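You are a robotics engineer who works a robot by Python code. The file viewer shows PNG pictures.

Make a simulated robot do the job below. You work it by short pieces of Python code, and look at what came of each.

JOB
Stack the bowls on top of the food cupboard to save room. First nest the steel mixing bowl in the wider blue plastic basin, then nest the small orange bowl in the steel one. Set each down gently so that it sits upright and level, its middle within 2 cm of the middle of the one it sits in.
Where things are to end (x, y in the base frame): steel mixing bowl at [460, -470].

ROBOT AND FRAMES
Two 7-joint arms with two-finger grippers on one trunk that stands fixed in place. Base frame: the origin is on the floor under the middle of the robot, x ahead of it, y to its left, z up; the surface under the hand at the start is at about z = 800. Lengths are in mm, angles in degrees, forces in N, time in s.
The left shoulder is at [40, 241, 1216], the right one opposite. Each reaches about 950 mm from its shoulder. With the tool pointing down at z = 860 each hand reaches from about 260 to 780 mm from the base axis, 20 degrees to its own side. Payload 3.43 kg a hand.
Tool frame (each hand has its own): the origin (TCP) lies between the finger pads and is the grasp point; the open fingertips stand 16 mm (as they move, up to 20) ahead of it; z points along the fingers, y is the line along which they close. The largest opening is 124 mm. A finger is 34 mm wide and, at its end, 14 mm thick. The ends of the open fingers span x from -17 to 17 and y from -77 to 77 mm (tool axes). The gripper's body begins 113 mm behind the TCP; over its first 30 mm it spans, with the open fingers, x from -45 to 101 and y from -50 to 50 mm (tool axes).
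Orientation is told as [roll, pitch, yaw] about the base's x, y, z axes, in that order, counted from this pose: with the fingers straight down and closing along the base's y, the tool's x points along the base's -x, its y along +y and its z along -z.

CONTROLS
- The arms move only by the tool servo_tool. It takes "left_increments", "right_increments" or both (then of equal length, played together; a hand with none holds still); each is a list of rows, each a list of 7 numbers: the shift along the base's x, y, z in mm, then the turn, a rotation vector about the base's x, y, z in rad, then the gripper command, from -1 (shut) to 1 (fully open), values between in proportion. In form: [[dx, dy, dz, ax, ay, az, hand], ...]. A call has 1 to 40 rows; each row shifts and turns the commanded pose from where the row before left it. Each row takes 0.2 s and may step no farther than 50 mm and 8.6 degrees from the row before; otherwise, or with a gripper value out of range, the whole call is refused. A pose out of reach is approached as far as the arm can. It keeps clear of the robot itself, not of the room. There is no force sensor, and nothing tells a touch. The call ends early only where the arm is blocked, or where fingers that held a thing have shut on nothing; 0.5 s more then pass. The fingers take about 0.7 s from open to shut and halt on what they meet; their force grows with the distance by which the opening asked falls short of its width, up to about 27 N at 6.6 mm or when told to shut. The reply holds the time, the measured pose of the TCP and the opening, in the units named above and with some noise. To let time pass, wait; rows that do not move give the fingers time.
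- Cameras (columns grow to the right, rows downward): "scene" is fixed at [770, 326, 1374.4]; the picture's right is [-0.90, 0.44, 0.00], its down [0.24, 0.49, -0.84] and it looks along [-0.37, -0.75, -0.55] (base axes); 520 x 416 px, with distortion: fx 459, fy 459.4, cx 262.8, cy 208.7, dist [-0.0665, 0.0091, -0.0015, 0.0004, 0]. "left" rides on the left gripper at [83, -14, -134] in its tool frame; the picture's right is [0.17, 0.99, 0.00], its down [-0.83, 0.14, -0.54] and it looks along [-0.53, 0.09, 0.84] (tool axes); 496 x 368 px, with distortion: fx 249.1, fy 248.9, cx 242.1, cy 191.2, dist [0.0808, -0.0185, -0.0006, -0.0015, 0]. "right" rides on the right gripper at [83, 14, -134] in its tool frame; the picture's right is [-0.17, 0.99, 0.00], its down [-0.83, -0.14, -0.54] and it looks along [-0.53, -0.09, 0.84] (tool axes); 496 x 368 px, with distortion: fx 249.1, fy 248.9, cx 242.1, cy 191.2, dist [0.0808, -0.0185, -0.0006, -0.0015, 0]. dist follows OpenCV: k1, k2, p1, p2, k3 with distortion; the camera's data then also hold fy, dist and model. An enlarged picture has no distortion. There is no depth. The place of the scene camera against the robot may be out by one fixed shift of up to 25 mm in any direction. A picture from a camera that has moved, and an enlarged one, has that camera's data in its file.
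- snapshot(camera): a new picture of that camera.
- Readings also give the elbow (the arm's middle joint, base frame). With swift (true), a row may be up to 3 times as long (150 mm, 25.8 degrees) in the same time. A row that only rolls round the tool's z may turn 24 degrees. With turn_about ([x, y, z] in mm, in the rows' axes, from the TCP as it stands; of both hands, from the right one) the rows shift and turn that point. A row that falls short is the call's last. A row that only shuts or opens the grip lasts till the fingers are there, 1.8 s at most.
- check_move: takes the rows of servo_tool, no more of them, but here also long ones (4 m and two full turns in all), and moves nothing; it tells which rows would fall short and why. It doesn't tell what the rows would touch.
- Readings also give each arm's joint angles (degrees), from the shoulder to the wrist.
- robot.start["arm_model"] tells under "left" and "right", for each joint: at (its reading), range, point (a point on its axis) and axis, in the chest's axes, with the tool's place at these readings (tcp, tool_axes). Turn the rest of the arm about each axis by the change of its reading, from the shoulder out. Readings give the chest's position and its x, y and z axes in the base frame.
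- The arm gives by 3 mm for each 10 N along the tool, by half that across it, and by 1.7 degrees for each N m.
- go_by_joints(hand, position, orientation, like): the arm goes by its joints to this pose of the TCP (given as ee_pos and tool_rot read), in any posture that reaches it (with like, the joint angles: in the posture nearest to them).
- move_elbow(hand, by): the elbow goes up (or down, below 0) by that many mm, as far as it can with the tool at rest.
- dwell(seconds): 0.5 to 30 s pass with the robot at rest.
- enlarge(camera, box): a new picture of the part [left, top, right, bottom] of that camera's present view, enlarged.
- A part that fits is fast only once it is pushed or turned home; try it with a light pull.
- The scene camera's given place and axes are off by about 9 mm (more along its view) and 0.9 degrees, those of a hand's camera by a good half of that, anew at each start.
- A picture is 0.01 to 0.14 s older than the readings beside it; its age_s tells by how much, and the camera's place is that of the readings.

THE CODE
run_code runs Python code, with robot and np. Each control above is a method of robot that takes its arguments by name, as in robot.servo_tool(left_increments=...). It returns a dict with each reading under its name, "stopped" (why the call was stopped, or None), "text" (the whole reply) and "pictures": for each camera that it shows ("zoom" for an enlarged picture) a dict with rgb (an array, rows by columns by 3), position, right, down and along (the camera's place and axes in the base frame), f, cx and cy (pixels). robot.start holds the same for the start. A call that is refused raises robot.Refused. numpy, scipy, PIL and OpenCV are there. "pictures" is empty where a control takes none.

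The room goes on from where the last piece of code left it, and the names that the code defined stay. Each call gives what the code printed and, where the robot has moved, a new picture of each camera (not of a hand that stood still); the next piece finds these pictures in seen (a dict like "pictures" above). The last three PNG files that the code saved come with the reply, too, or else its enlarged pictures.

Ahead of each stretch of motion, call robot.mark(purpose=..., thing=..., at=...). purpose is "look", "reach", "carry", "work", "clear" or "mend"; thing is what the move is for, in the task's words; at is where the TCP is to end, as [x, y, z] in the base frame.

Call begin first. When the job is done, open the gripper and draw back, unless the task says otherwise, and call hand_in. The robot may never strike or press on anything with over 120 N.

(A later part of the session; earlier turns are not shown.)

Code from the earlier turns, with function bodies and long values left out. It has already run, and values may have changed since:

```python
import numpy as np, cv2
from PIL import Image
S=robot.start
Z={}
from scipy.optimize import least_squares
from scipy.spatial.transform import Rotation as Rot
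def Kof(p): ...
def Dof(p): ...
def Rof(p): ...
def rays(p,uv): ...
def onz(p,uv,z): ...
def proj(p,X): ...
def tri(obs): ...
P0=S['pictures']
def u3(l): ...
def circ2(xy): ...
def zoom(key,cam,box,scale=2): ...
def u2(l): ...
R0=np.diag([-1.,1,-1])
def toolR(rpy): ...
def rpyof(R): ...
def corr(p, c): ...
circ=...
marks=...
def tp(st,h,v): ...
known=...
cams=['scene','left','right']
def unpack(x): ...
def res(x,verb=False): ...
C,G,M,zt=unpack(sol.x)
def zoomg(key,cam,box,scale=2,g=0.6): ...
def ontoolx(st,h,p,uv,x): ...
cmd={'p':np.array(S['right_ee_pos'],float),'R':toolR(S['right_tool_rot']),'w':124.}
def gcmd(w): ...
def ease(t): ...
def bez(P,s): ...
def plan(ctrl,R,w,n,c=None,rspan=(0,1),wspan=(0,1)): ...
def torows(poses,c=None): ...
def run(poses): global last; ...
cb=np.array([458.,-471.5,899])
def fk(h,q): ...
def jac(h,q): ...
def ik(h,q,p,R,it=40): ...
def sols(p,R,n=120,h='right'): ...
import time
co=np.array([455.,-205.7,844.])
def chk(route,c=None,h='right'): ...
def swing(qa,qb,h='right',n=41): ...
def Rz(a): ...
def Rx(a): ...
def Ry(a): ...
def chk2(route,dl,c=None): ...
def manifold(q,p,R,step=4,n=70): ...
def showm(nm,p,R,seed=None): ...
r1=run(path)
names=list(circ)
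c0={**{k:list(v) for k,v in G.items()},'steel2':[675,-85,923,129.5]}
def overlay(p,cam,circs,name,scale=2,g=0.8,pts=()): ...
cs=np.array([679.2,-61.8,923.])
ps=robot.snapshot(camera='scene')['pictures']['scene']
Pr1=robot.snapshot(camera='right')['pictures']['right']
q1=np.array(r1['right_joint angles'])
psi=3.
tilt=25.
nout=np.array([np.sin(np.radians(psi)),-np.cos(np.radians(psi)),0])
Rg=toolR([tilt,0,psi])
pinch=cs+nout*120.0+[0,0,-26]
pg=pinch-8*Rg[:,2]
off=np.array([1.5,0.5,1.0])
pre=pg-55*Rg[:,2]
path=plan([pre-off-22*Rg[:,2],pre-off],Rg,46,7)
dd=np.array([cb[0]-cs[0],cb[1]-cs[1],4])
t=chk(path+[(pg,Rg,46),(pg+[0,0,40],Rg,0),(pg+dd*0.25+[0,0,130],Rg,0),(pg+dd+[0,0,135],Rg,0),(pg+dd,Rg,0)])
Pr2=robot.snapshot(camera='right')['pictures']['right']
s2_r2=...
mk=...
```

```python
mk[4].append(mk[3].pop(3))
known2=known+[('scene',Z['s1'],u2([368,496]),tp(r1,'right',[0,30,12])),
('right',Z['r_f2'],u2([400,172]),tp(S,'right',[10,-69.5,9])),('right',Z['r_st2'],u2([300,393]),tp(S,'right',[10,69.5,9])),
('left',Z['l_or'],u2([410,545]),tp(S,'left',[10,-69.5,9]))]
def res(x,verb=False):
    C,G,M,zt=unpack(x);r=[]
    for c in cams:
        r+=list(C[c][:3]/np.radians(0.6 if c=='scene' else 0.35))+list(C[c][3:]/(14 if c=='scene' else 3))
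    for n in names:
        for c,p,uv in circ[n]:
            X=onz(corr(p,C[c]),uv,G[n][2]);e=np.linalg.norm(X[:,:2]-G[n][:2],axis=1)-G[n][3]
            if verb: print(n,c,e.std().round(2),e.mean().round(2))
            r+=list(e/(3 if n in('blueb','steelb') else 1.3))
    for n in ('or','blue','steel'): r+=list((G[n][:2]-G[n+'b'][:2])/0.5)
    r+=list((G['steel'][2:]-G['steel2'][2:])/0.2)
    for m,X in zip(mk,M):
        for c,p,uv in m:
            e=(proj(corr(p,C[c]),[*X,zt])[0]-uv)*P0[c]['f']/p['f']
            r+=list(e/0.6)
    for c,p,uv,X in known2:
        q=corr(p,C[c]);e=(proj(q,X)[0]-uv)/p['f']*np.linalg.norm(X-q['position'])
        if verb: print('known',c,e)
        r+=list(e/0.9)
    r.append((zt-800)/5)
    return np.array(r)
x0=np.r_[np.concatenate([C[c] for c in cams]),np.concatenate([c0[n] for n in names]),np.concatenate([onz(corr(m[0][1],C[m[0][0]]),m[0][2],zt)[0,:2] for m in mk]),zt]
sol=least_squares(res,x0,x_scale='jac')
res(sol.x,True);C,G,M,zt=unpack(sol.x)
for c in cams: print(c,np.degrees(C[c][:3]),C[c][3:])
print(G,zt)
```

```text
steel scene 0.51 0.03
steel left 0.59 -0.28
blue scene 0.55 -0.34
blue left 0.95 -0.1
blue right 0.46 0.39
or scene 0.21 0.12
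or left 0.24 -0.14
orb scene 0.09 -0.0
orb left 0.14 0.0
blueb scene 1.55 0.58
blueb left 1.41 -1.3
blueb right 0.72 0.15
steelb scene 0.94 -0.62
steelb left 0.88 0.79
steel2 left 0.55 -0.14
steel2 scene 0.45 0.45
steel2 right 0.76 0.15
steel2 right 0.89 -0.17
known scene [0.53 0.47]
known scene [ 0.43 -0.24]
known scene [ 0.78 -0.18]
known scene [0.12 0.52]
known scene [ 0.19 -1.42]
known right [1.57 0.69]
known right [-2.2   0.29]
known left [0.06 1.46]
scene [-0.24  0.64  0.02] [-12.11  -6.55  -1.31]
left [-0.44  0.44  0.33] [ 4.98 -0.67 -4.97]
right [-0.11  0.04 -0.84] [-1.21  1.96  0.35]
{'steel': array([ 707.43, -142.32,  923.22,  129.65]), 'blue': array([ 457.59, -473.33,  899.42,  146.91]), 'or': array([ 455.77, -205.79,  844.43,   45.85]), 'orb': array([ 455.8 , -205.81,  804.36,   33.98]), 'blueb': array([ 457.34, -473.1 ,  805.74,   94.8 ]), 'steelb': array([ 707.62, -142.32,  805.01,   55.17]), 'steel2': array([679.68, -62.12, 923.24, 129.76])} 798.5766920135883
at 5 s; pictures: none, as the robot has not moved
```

```python
cs=np.array([679.7,-62.0,923.2])
pinch=cs+nout*119.5+[0,0,-26]
pg=pinch-8*Rg[:,2]
path=plan([pg],Rg,26,5,wspan=(0.4,1))
path+=[(pg,Rg,14),(pg,Rg,0),(pg,Rg,0)]
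r3=run(path)
def zov(key,cam,box,circs,pts=(),g=0.8):
    p=robot.enlarge(camera=cam,box=box)['pictures']['zoom'];Z[key]=p
    overlay(p,cam,circs,key,pts=pts,g=g)
zov('r3','right',[170,100,330,220],[])
zov('s3','scene',[92,240,312,416],[G['steel2']])
zov('l3','left',[110,180,320,336],[G['steel2']])
```

```text
t: 8.2
left_ee_pos: [416.3, -10.4, 1125.9]
left_tool_rot: [-0.1, 0.1, -22.3]
left_grip_width: 124.2
left_joint angles: [115.4, 17.4, -93.2, 104.5, -99.6, 107.2, -150.3]
left_elbow: [363.5, 319.2, 1366.4]
right_ee_pos: [684.9, -183.5, 903.8]
right_tool_rot: [24.9, 0.2, 2.9]
right_grip_width: 10.2
right_joint angles: [74.7, -18.9, 71.3, 50.5, 83.6, 130.9, 103.3]
right_elbow: [388.3, -151.9, 1130.6]
right joints allow a turn about the tool's z of: [70.0, -280.0]
chest position: [0.7, 0.4, 1215.4]
chest axes: [[1.0, 0.0, 0.0], [0.0, 1.0, 0.0], [0.0, 0.0, 1.0]]
cmd [ 686.13 -184.71  904.45] [25. -0.  3.] stopped None
at 8 s; pictures: scene, right, r3.png, s3.png, l3.png
```

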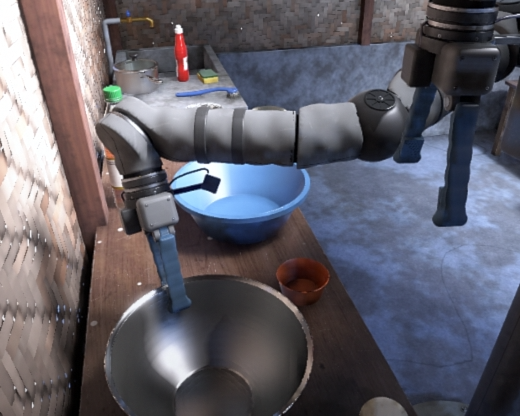

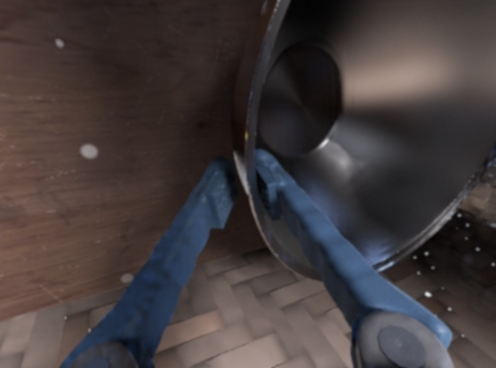

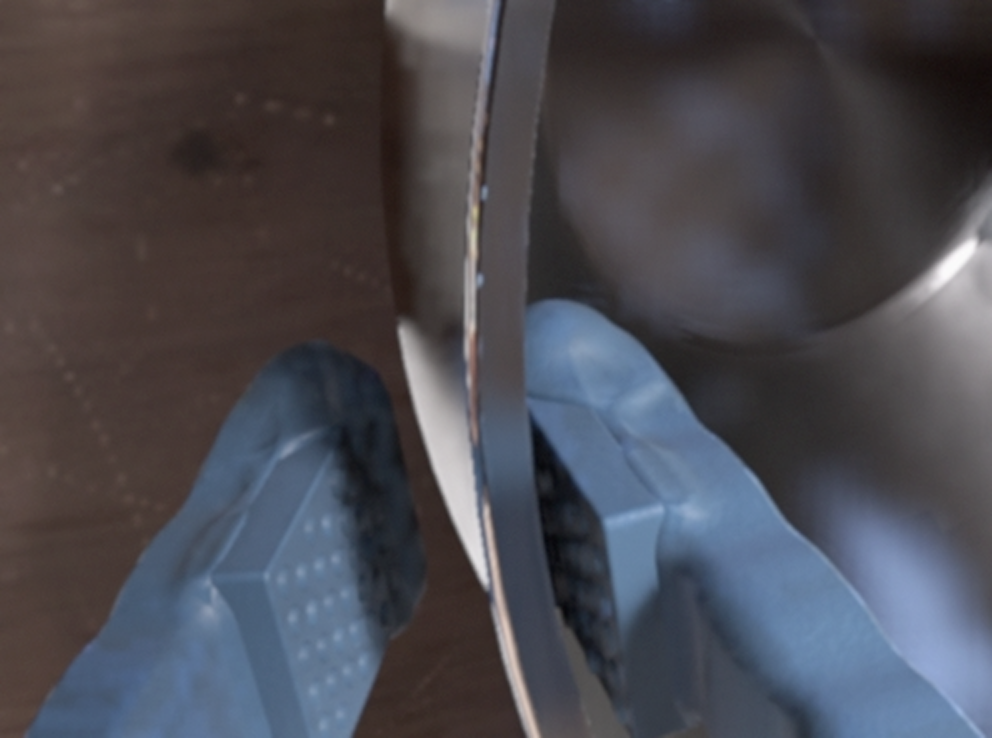

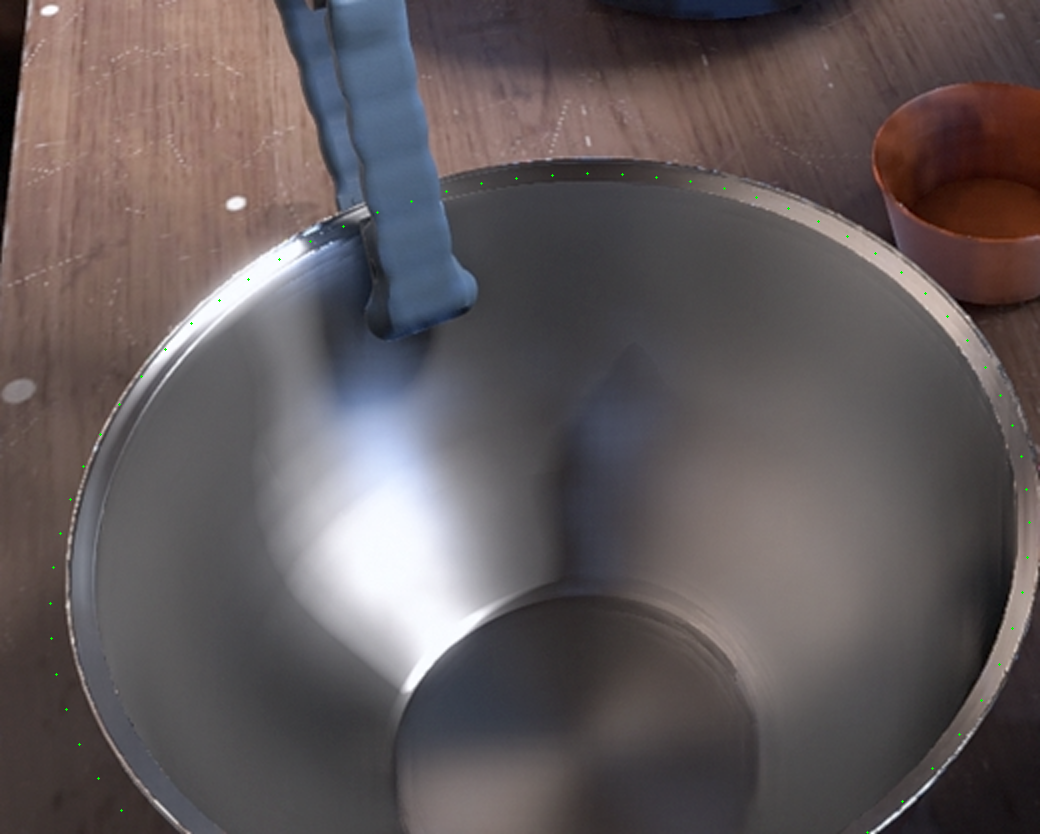

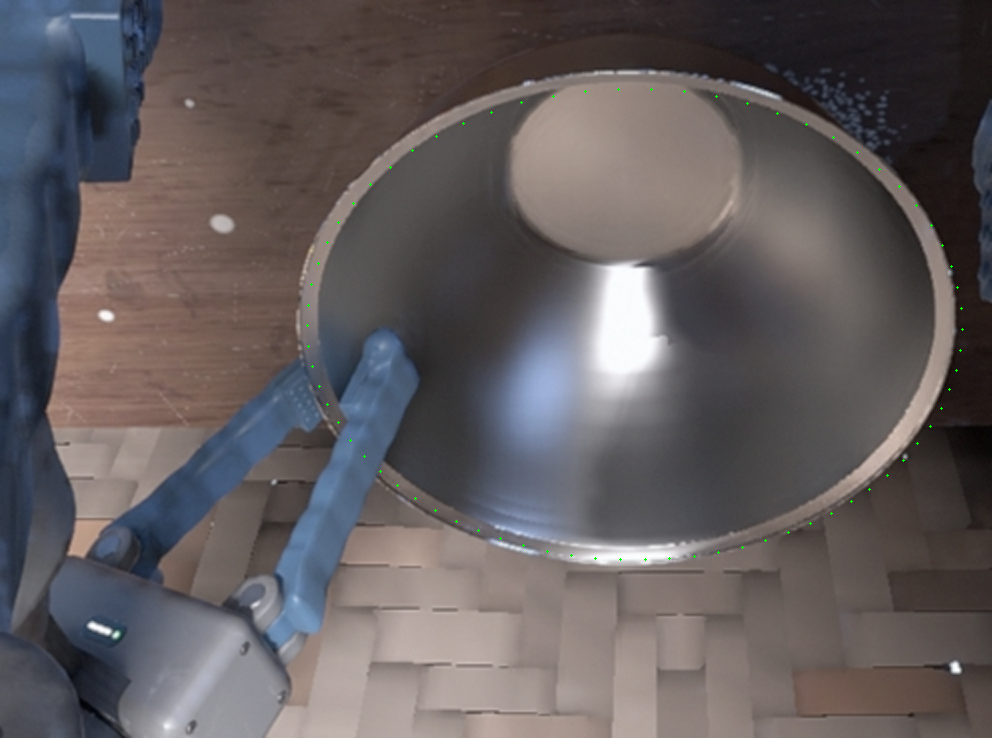

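```python
time.sleep(1.0)
r=robot.snapshot(camera='right');print(r['text'])
def fitrim(obs,x0,R=129.7):
    def f(x):
        n=np.array([x[3],x[4],1.]);n/=np.linalg.norm(n);out=[]
        for c,p,uv in obs:
            q=corr(p,C[c]);d=rays(q,uv);o=q['position']
            X=o+d*(((x[:3]-o)@n)/(d@n))[:,None]
            out+=list(np.linalg.norm(X-x[:3],axis=1)-R)
        return np.array(out)
    s=least_squares(f,np.r_[x0,0,0],x_scale=[1,1,1,.01,.01],loss='soft_l1')
    n=np.array([s.x[3],s.x[4],1.]);n/=np.linalg.norm(n)
    print('centre',s.x[:3],'lean deg (x,y)',np.degrees(np.arcsin(n[:2])),'rms',s.fun.std().round(2))
    return s.x[:3],n
a=u2([(66,590),(85,480),(140,375),(230,280),(320,220),(470,170),(600,157),(730,171),(850,217),(950,290),(1015,385),(1030,615),(985,715),(900,803),(180,828),(110,745),(77,665)])
b=u2([(297,320),(310,250),(350,185),(430,121),(520,85),(630,69),(740,84),(830,120),(900,175),(945,245),(956,310),(940,390),(890,460),(810,520),(720,555),(630,566),(530,556),(430,520),(320,408)])
fitrim([('scene',Z['s3'],a),('left',Z['l3'],b)],cs)
zov('r3b','right',[170,100,330,220],[])
zov('l3b','left',[140,235,225,299],[])
```

```text
taken
centre [673.51 -63.12 925.51] lean deg (x,y) [-1.7   1.78] rms 0.77
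at 8 s; pictures: r3b.png, l3b.png
```

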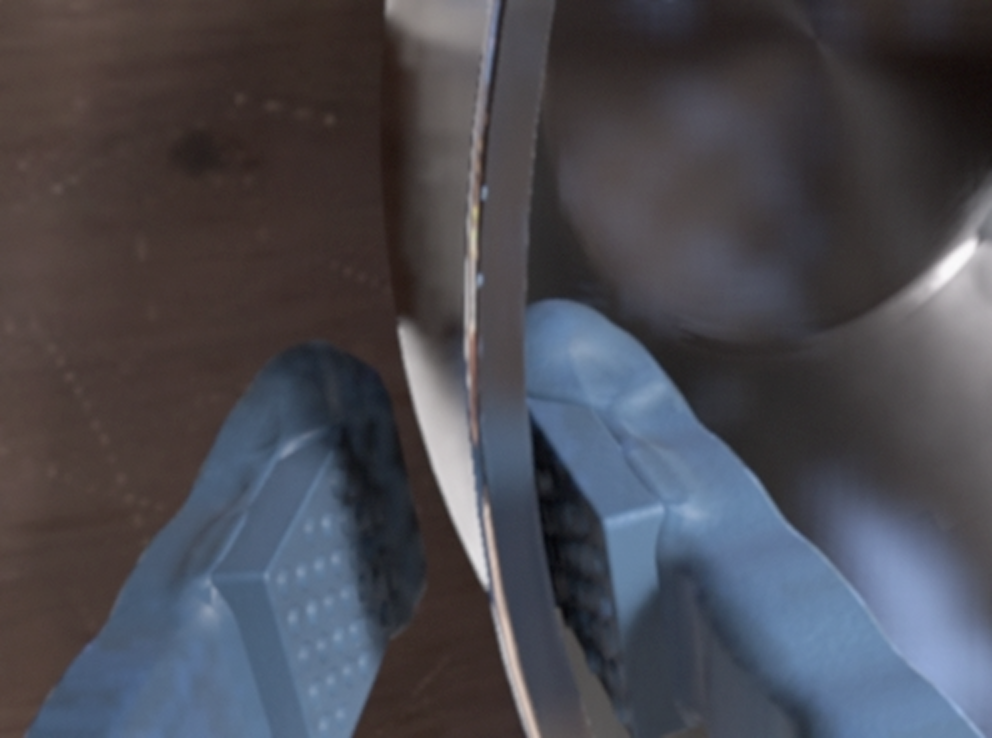

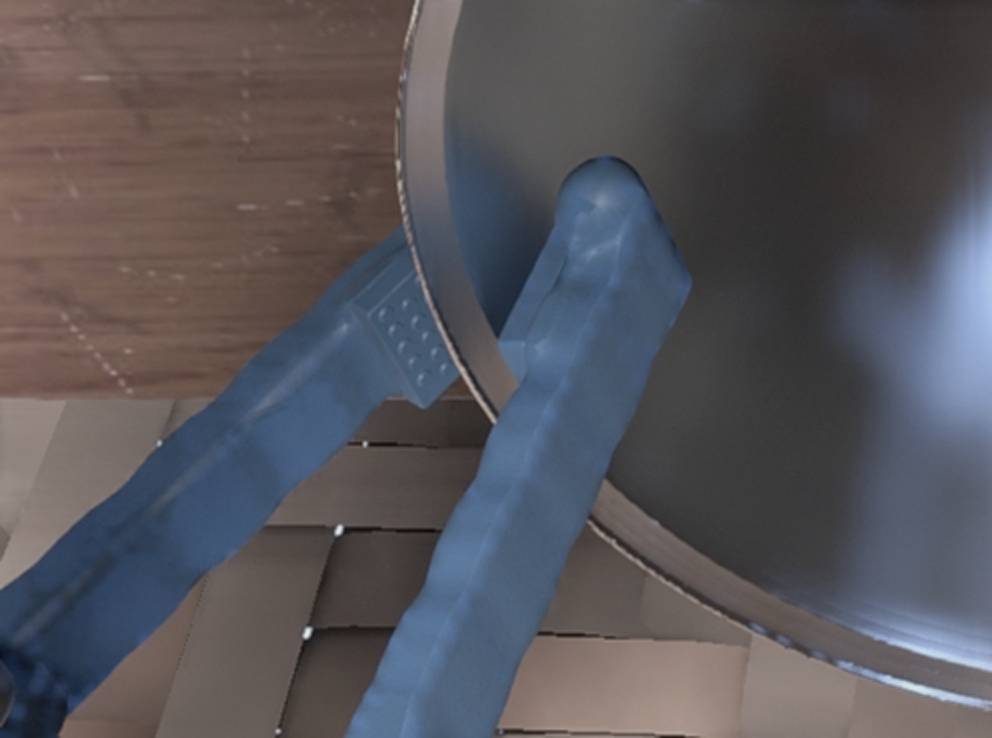

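```python
cb=np.array([457.6,-473.0,899.4])
robot.mark(purpose='carry',thing='steel mixing bowl',at=[465.,-593.,909.])
path=plan([cmd['p']+[0,0,25],cmd['p']+[-3,-8,45]],Rg,0,6)
r4=run(path)
zov('r4','right',[170,100,330,220],[])
zov('s4','scene',[80,215,330,415],[])
zov('l4','left',[100,180,330,351],[])
```

```text
t: 9.8
left_ee_pos: [416.4, -10.3, 1125.8]
left_tool_rot: [-0.1, 0.0, -22.3]
left_grip_width: 124.2
left_joint angles: [115.4, 17.4, -93.2, 104.5, -99.6, 107.2, -150.3]
left_elbow: [363.5, 319.2, 1366.4]
right_ee_pos: [684.4, -191.2, 950.1]
right_tool_rot: [24.7, -0.1, 3.0]
right_grip_width: 10.2
right_joint angles: [78.1, -19.5, 71.1, 53.4, 76.4, 138.5, 97.3]
right_elbow: [390.2, -148.7, 1154.5]
right joints allow a turn about the tool's z of: [70.0, -280.0]
chest position: [0.7, 0.4, 1215.4]
chest axes: [[1.0, 0.0, -0.0001], [0.0, 1.0, 0.0], [0.0001, 0.0, 1.0]]
cmd [ 683.13 -192.71  949.45] [25. -0.  3.] stopped None
at 10 s; pictures: scene, right, r4.png, s4.png, l4.png
```

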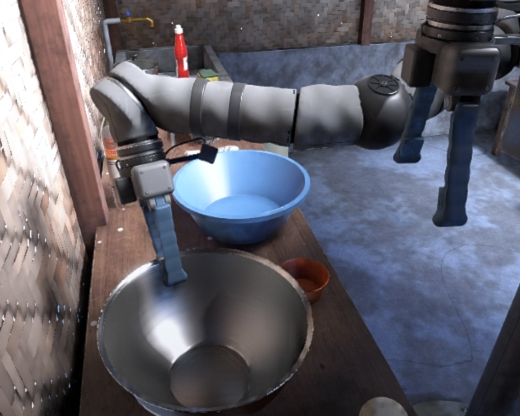

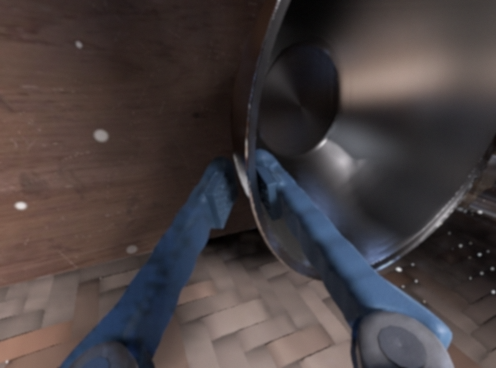

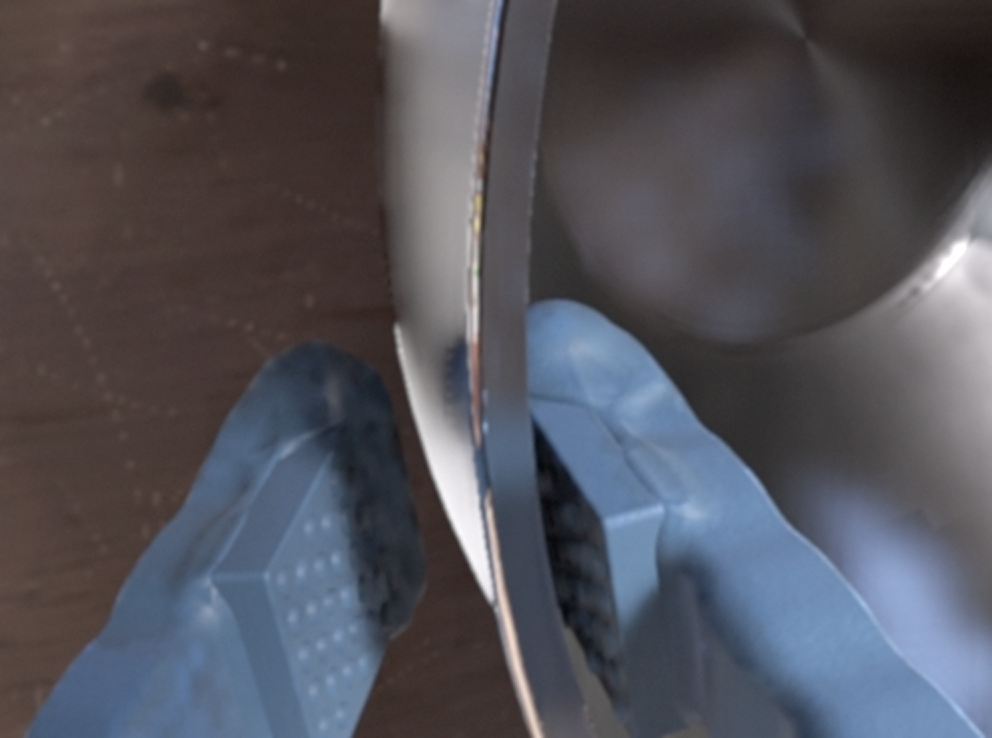

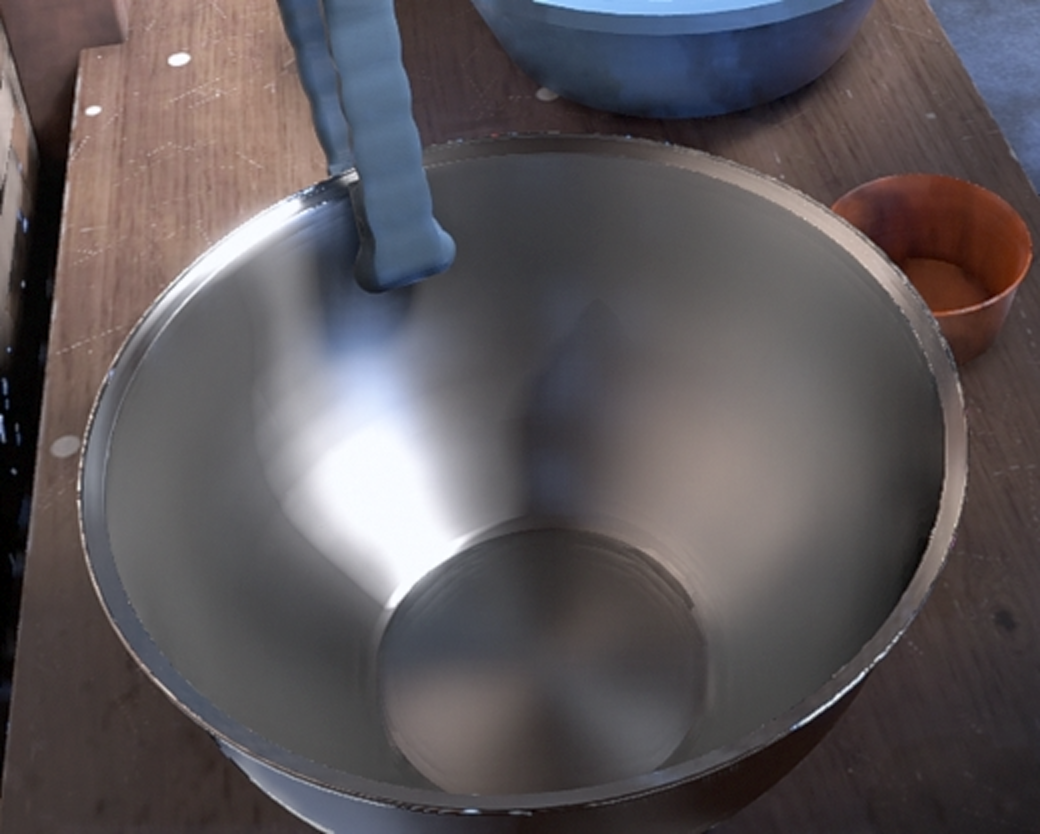

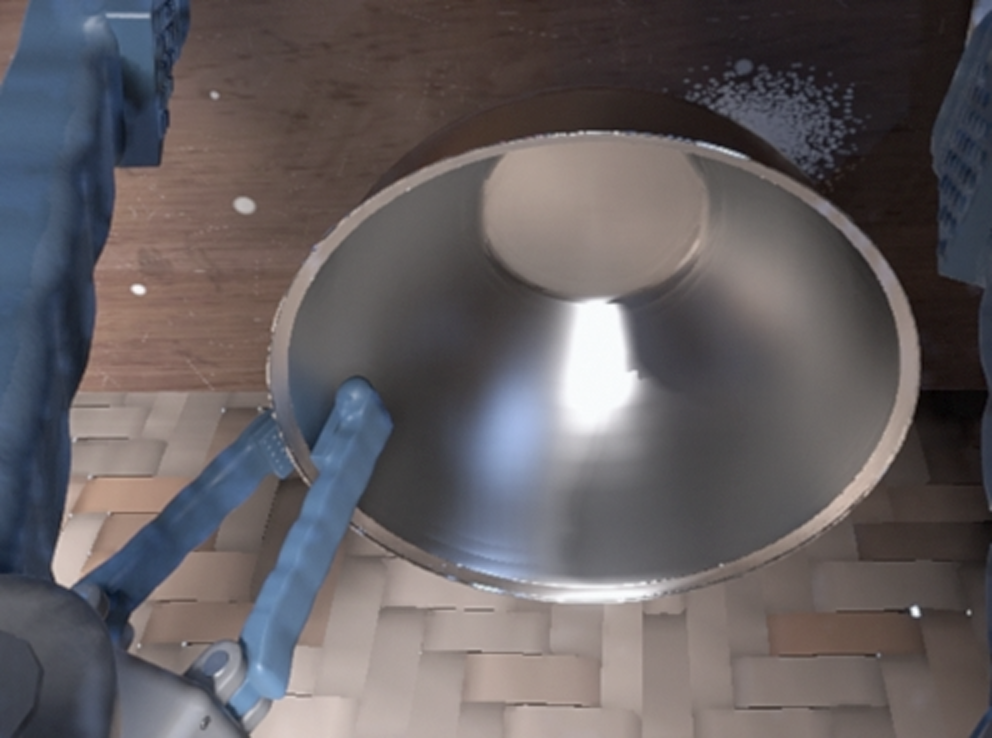

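```python
a=u2([(78,490),(96,395),(150,308),(230,230),(320,180),(440,144),(560,133),(690,149),(800,190),(890,258),(948,340),(968,430),(955,535),(905,630),(820,712),(710,775),(590,808),(470,814),(350,796),(240,750),(150,675),(95,580)])
b=u2([(267,370),(280,305),(320,240),(395,181),(490,145),(595,131),(700,143),(790,175),(860,228),(905,295),(920,365),(905,440),(855,508),(780,562),(690,593),(595,603),(500,594),(410,560),(295,468)])
c4,n4=fitrim([('scene',Z['s4'],a),('left',Z['l4'],b)],cs+[0,0,45])
Rm=toolR(r4['right_tool_rot']);pm=np.array(r4['right_ee_pos'])
c_t=Rm.T@(c4-pm);n_t=Rm.T@n4;print(c_t,n_t)
def level(n):
    ax=np.cross(n,[0,0,1.]);return Rot.from_rotvec(ax/np.linalg.norm(ax)*np.arcsin(np.linalg.norm(ax))).as_matrix()
Rp=Rz(-12)@level(n4)@cmd['R']
Rpm=Rz(-12)@level(n4)@Rm
ctar=np.array([458.5,-470.5,926.5])
pp=ctar-Rpm@c_t;print(pp,rpyof(Rp))
prof=np.array([(55,-124.5),(66,-119),(78,-108),(88,-95),(97,-83),(103.5,-73),(109,-63),(113,-53),(116.3,-43),(118.7,-33),(122.4,-13),(130,-3),(130,0)])
def clear_path(poses):
    th=np.linspace(0,2*np.pi,90);out=[]
    for p,R,w in poses:
        c=p+R@c_t
        X=np.array([[c[0]+r*np.cos(t),c[1]+r*np.sin(t),c[2]+z] for r,z in list(prof)+[(25,-124.5),(0,-124.5)] for t in th])
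        rr=np.linalg.norm(X[:,:2]-cb[:2],axis=1)
        db=np.hypot(rr-np.clip(rr,137,147),X[:,2]-899).min()
        ro=np.linalg.norm(X[:,:2]-co[:2],axis=1)
        do=np.hypot(np.maximum(ro-46,0),np.maximum(X[:,2]-845,0)).min()
        out.append([*c.round(),round(db),round(do)])
    return np.array(out)
p0=cmd['p'];end=pp+[0,0,40]
path=plan([p0+[-5,-40,150],(p0+end)/2+[0,0,95],end+[0,0,190],end],Rp,0,24)
print(clear_path(path));print(np.abs(np.array(torows(path))[:,:3]).max(0));print(chk(path+[(pp,Rp,0)]))
```

```text
centre [672.26 -70.25 968.3 ] lean deg (x,y) [-2.12  2.44] rms 0.73
[  5.76 117.92  34.2 ] [ 0.03  0.46 -0.89]
[ 444.65 -590.3   902.74] [27.55  1.99 -8.96]
[[ 671.  -73.  971.  190.  117.]
 [ 671.  -75.  979.  191.  120.]
 [ 670.  -80.  992.  190.  124.]
 [ 668.  -88. 1008.  187.  128.]
 [ 663. -101. 1025.  181.  131.]
 [ 655. -118. 1042.  170.  129.]
 [ 643. -140. 1056.  155.  127.]
 [ 630. -165. 1067.  138.  123.]
 [ 614. -193. 1075.  118.  121.]
 [ 598. -222. 1081.   97.  120.]
 [ 580. -252. 1086.   79.  121.]
 [ 562. -282. 1089.   67.  123.]
 [ 545. -313. 1090.   66.  126.]
 [ 527. -343. 1088.   65.  131.]
 [ 510. -373. 1085.   61.  137.]
 [ 495. -400. 1078.   54.  143.]
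 [ 481. -425. 1066.   51.  149.]
 [ 470. -445. 1050.   51.  151.]
 [ 463. -458. 1030.   49.  149.]
 [ 459. -466. 1009.   42.  143.]
 [ 458. -469.  992.   36.  136.]
 [ 458. -470.  978.   30.  130.]
 [ 458. -471.  970.   27.  126.]
 [ 459. -471.  967.   26.  125.]]
[19.41 30.63 20.39]
every row is in reach
at 10 s; pictures: scene
```

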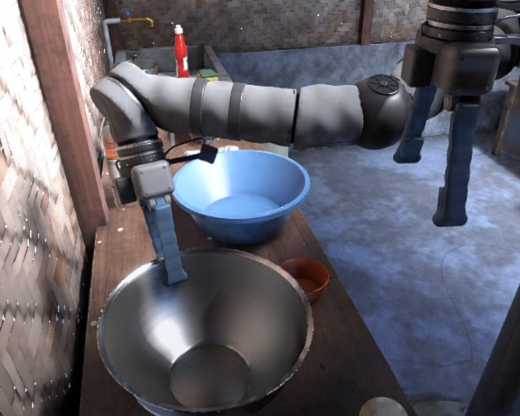

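```python
def placepose(c_t,n_t,Rm,psi_out,offs,zc,lean=2.5):
    u=np.array([-np.sin(np.radians(psi_out)),np.cos(np.radians(psi_out)),0])   # away from finger
    R=level(Rm@n_t)@Rm
    y=R[:,1];R=Rz(psi_out-np.degrees(np.arctan2(-y[0],y[1])))@R
    R=Rot.from_rotvec(np.cross([0,0,1.],u)*np.radians(lean)).as_matrix()@R
    b=cb+u*offs;c=b+124.5*(R@n_t);c[2]=zc
    return c-R@c_t,R,u
pp,Rp,uo=placepose(c_t,n_t,Rm,-10,8.5,928.)
print(pp,rpyof(Rp))
def fingerclear(p,R,w):
    a=np.array([0,-(w/2+7),9.]);b=np.array([0,-38,-105.])
    X=np.array([p+R@(a+(b-a)*s+[x,0,0]) for s in np.linspace(0,0.5,60) for x in (-10,0,10)])
    rr=np.linalg.norm(X[:,:2]-cb[:2],axis=1)
    W=np.r_[np.c_[np.linspace(95,137.3,200),np.linspace(805,899.4,200)],np.c_[np.linspace(137.3,147,20),np.full(20,899.4)]]
    return np.hypot(rr[:,None]-W[:,0],X[:,2:3]-W[:,1]).min()-7
print(fingerclear(pp,Rp,10.2))
p0=cmd['p'];end=pp+[0,0,35]
path=plan([p0+[-10,-50,115],(p0+end)/2+[0,0,70],end+[0,0,165],end],Rp,0,23)
cp=clear_path(path);print(cp[:,2].max(),cp[:,3].min(),cp[10:18,3]);t=chk(path+[(pp,Rp,0)]);print(t)
if t.startswith('every') and cp[:,3].min()>8 and cp[:18,3].min()>22:
    robot.mark(purpose='carry',thing='steel mixing bowl',at=[float(v) for v in pp])
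    r5=run(path)
    c5=tp(r5,'right',c_t)
    zov('r5','right',[100,0,496,294],[G['blue'],[*G['blue'][:3],137.3]])
    zov('s5','scene',[160,115,325,247],[G['blue'],[*c5,129.7]])
    zov('l5','left',[0,105,215,265],[G['blue'],G['or']])
```

```text
[ 445.88 -579.97  909.51] [24.75  1.94 -9.11]
8.061278408613225
1064.0 14.0 [50. 40. 40. 39. 36. 30. 31. 32.]
every row is in reach
t: 14.8
left_ee_pos: [416.4, -10.5, 1125.9]
left_tool_rot: [-0.1, 0.0, -22.3]
left_grip_width: 124.2
left_joint angles: [115.4, 17.4, -93.2, 104.5, -99.6, 107.2, -150.3]
left_elbow: [363.5, 319.2, 1366.4]
right_ee_pos: [447.0, -580.7, 945.0]
right_tool_rot: [24.6, 1.9, -9.1]
right_grip_width: 10.2
right_joint angles: [91.5, 13.2, 99.6, 74.3, 40.3, 133.0, 53.8]
right_elbow: [391.3, -356.4, 1219.2]
right joints allow a turn about the tool's z of: [140.0, -270.0]
chest position: [0.7, 0.2, 1215.4]
chest axes: [[1.0, 0.0, -0.0001], [0.0, 1.0, 0.0001], [0.0001, -0.0001, 1.0]]
cmd [ 445.88 -579.97  944.51] [24.75  1.94 -9.11] stopped None
at 15 s; pictures: scene, right, r5.png, s5.png, l5.png
```

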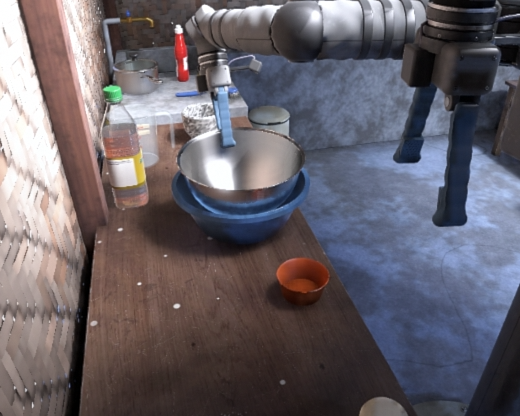

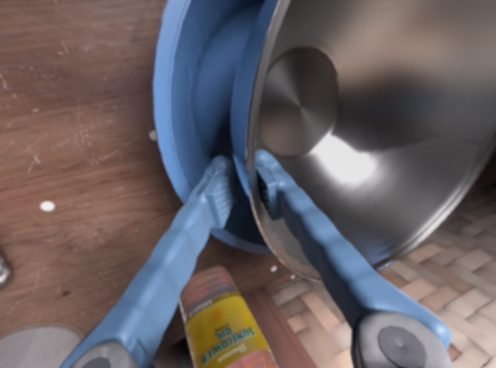

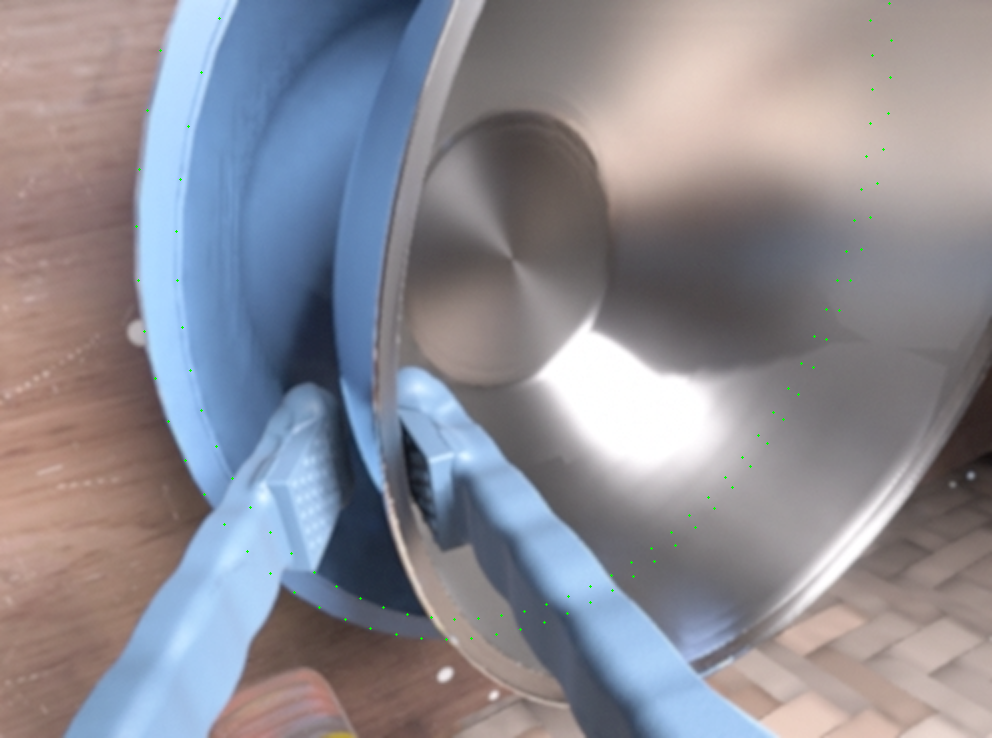

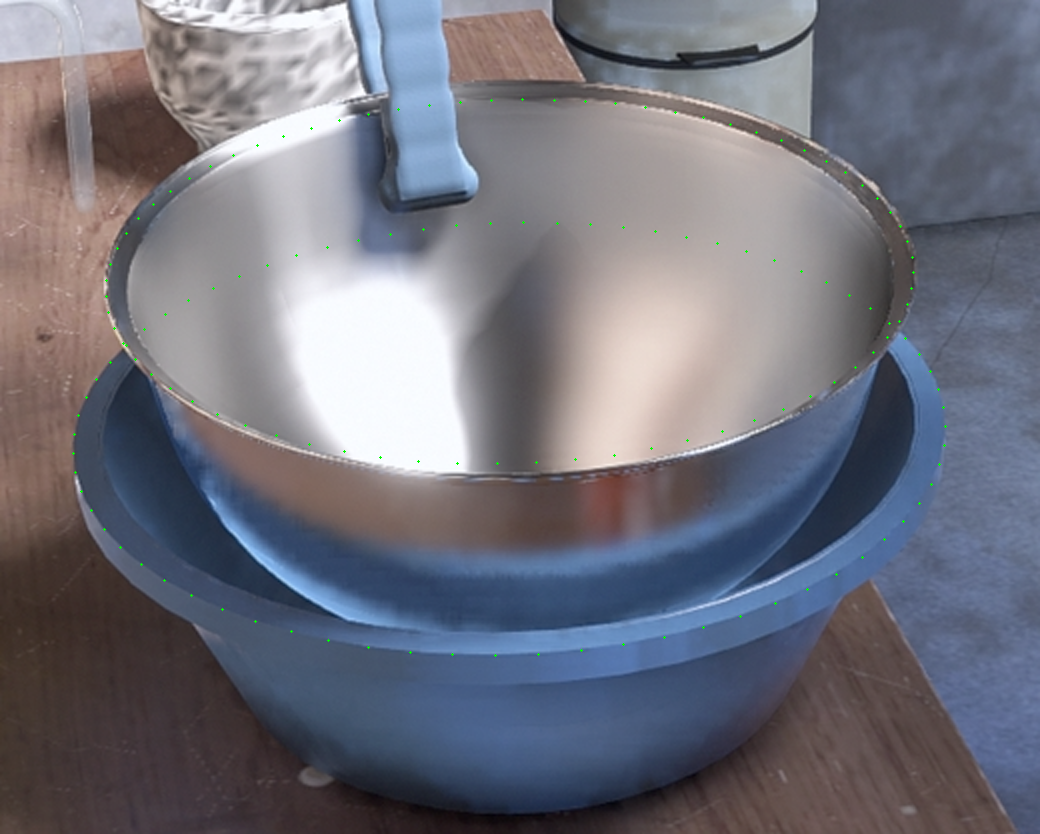

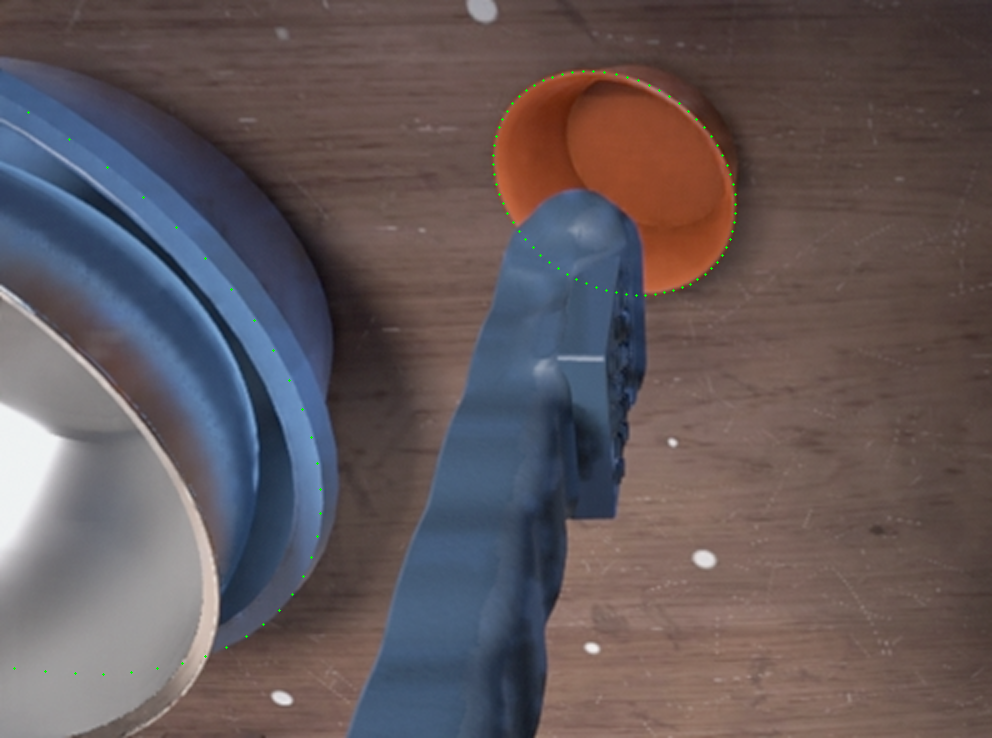

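```python
a=u2([(105,290),(120,232),(175,172),(260,124),(350,99),(470,81),(560,81),(670,93),(780,127),(865,178),(908,235),(915,280),(900,330),(850,382),(760,433),(650,467),(520,479),(400,474),(290,450),(195,410),(130,355)])
b=u2([(5,285),(70,343),(130,408),(180,478),(211,550),(219,610),(205,670),(160,718),(125,736)])
c_=u2([(457,3),(425,80),(400,170),(381,280),(373,380),(378,460),(395,545),(430,618),(490,680),(555,706),(730,660),(820,590),(910,495),(985,390)])
print(c5)
c5,n5=fitrim([('scene',Z['s5'],a),('left',Z['l5'],b)],c5)
c5,n5=fitrim([('scene',Z['s5'],a),('left',Z['l5'],b),('right',Z['r5'],c_)],c5)
Rm=toolR(r5['right_tool_rot']);pm=np.array(r5['right_ee_pos'])
print(Rm.T@(c5-pm),Rm.T@n5,'bottom',c5-124.5*n5)
zov('r5b','right',[170,100,330,220],[])
```

```text
[ 461.11 -459.96  963.18]
centre [ 461.75 -457.17  965.64] lean deg (x,y) [0.56 2.86] rms 0.67
centre [ 461.59 -457.94  965.28] lean deg (x,y) [0.59 2.8 ] rms 1.4
[  5.67 120.68  33.14] [ 0.03  0.46 -0.89] bottom [ 460.31 -464.01  840.94]
at 15 s; pictures: r5b.png
```

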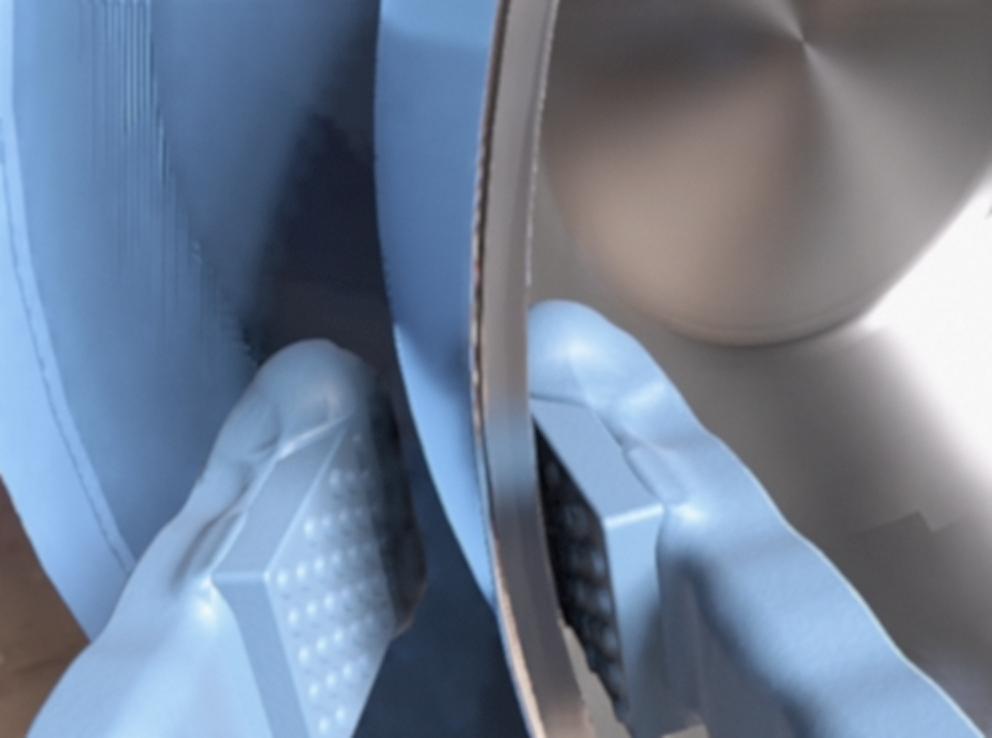

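```python
pp=cmd['p']+[-1.5,-2.5,-37]
print(fingerclear(pp+[1,-0.7,0.5],Rp,10.2))
r6=run(plan([pp],Rp,0,8))
zov('r6b','right',[170,100,330,220],[G['blue'],[*G['blue'][:3],137.3]])
zov('s6','scene',[160,115,325,247],[G['blue']])
zov('l6','left',[0,105,215,265],[G['blue'],G['or']])
```

```text
4.600094160305179
t: 16.6
left_ee_pos: [416.3, -10.4, 1125.9]
left_tool_rot: [-0.1, 0.0, -22.3]
left_grip_width: 124.2
left_joint angles: [115.4, 17.4, -93.2, 104.5, -99.6, 107.2, -150.3]
left_elbow: [363.5, 319.2, 1366.4]
right_ee_pos: [444.3, -581.7, 908.7]
right_tool_rot: [25.5, 2.0, -9.4]
right_grip_width: 10.2
right_joint angles: [87.0, 14.5, 101.0, 72.3, 44.8, 132.3, 54.3]
right_elbow: [385.9, -363.5, 1188.9]
right joints allow a turn about the tool's z of: [140.0, -270.0]
chest position: [0.6, 0.3, 1215.4]
chest axes: [[1.0, -0.0001, 0.0], [0.0001, 1.0, 0.0001], [0.0, -0.0001, 1.0]]
cmd [ 444.38 -582.47  907.51] [24.75  1.94 -9.11] stopped None
at 17 s; pictures: scene, right, r6b.png, s6.png, l6.png
```

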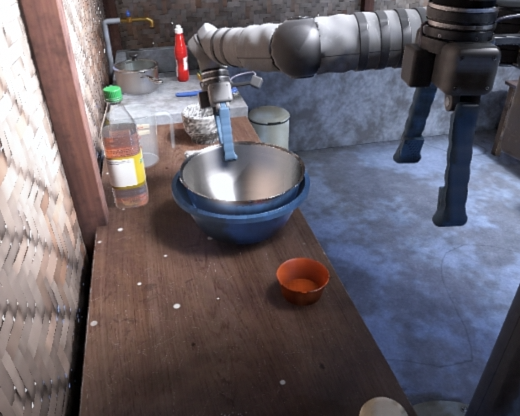

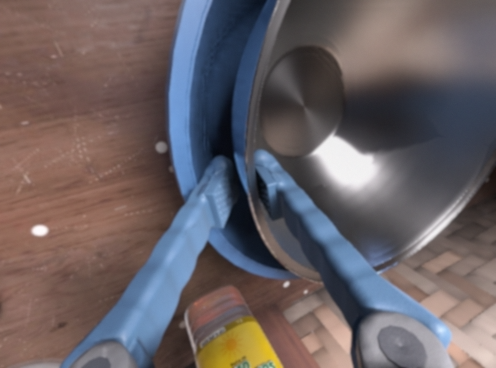

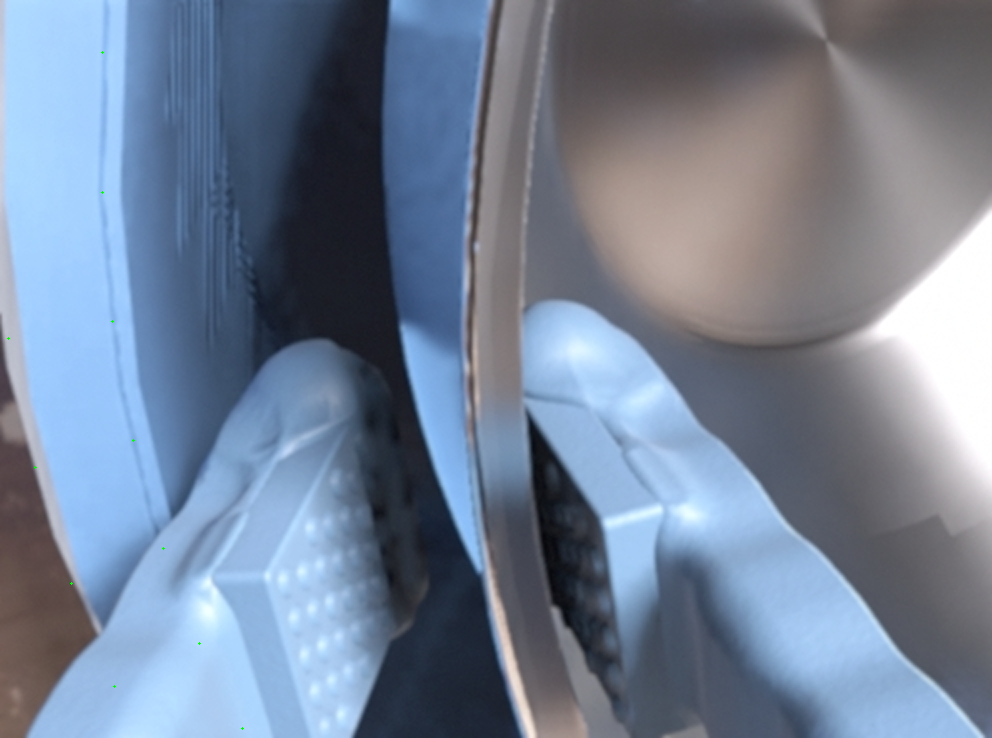

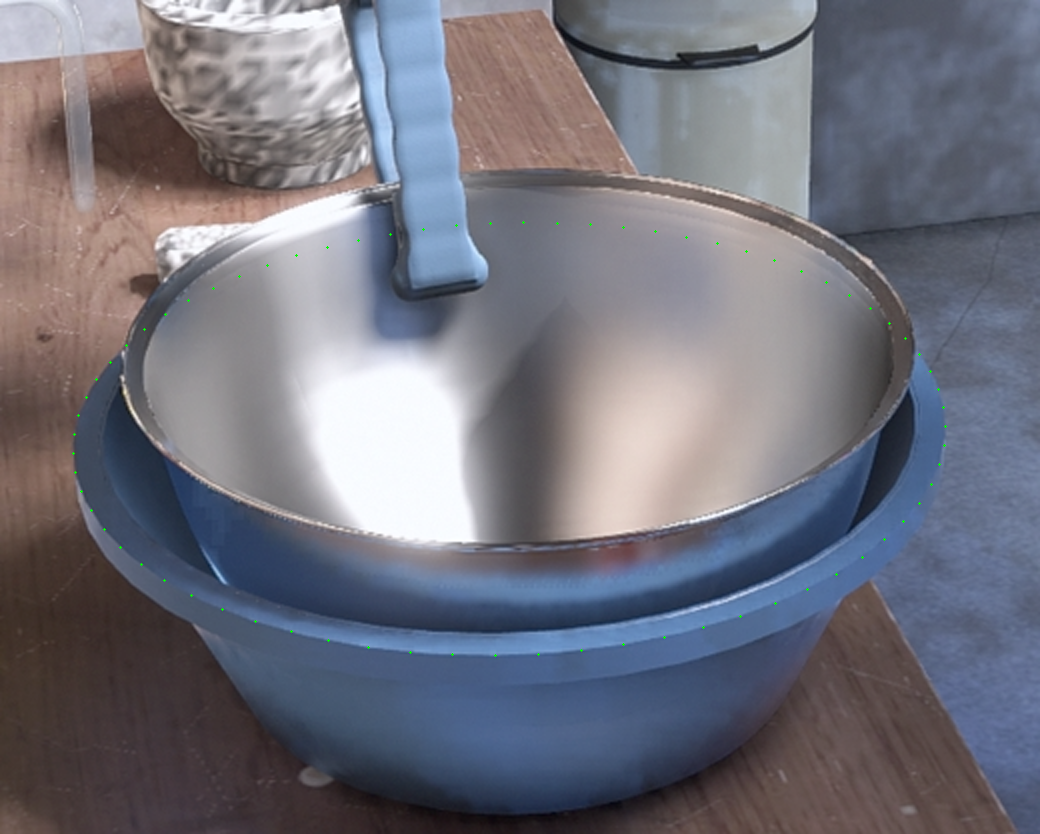

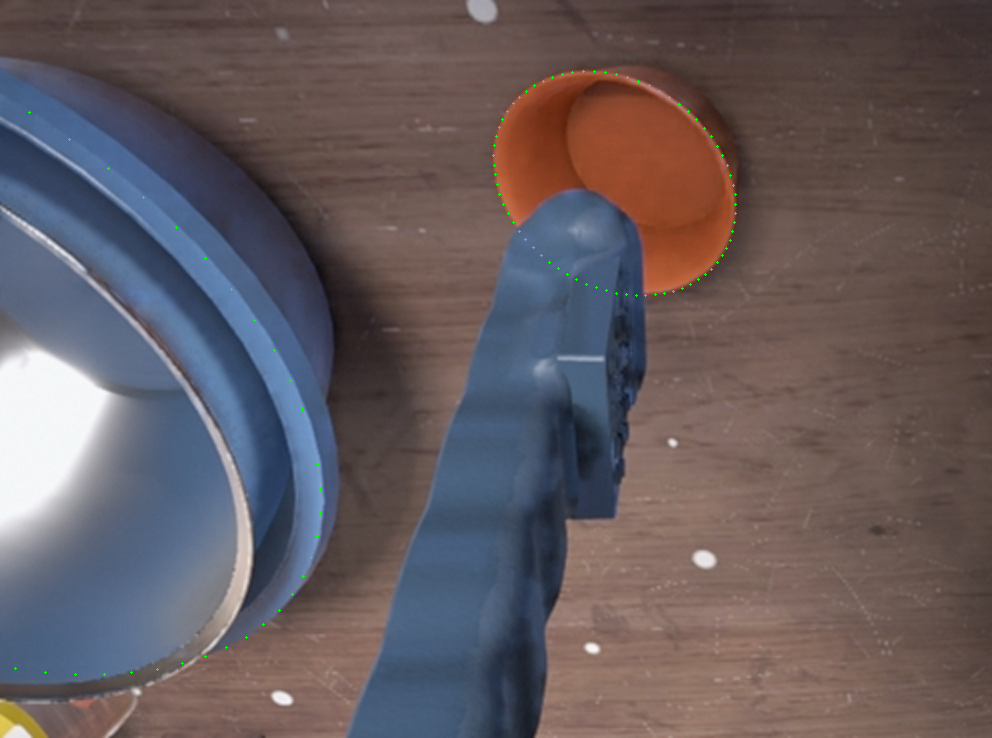

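```python
p0=cmd['p'].copy();R=cmd['R']
p1=p0+2.0*R[:,1]
dirw=np.array([0,0,1.])*np.cos(np.radians(19))-uo*np.sin(np.radians(19))
p2=p1+dirw*45+[0,0,25]
poses=[(p0,R,14),(p0+1*R[:,1],R,18),(p1,R,18),(p1,R,18)]
poses+=plan([p1+dirw*48,p2],R,50,7,c={'p':p1,'R':R,'w':18},wspan=(0.1,1.0))
print([round(fingerclear(p+[0,0.7,1],R_,w),1) for p,R_,w in poses])
robot.mark(purpose='clear',thing='steel mixing bowl',at=[float(v) for v in p2])
r7=run(poses)
zov('r7','right',[100,0,496,294],[G['blue']])
zov('s7','scene',[160,115,325,247],[G['blue']])
zov('l7','left',[0,105,215,265],[G['blue'],G['or']])
```

```text
[np.float64(4.4), np.float64(3.6), np.float64(4.6), np.float64(4.6), np.float64(5.1), np.float64(5.6), np.float64(12.0), np.float64(24.7), np.float64(37.0), np.float64(45.8), np.float64(48.6)]
t: 19.7
left_ee_pos: [416.3, -10.2, 1125.9]
left_tool_rot: [-0.1, -0.1, -22.2]
left_grip_width: 124.2
left_joint angles: [115.4, 17.4, -93.2, 104.5, -99.6, 107.2, -150.3]
left_elbow: [363.5, 319.2, 1366.4]
right_ee_pos: [443.5, -593.8, 976.5]
right_tool_rot: [24.5, 2.1, -9.0]
right_grip_width: 50.2
right_joint angles: [95.0, 15.3, 98.7, 72.1, 35.1, 135.3, 52.6]
right_elbow: [385.9, -370.0, 1241.1]
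right joints allow a turn about the tool's z of: [140.0, -270.0]
chest position: [0.6, 0.5, 1215.4]
chest axes: [[1.0, 0.0, 0.0], [0.0, 1.0, -0.0001], [0.0, 0.0001, 1.0]]
cmd [ 442.15 -595.11  975.9 ] [24.75  1.94 -9.11] stopped None
at 20 s; pictures: scene, right, r7.png, s7.png, l7.png
```

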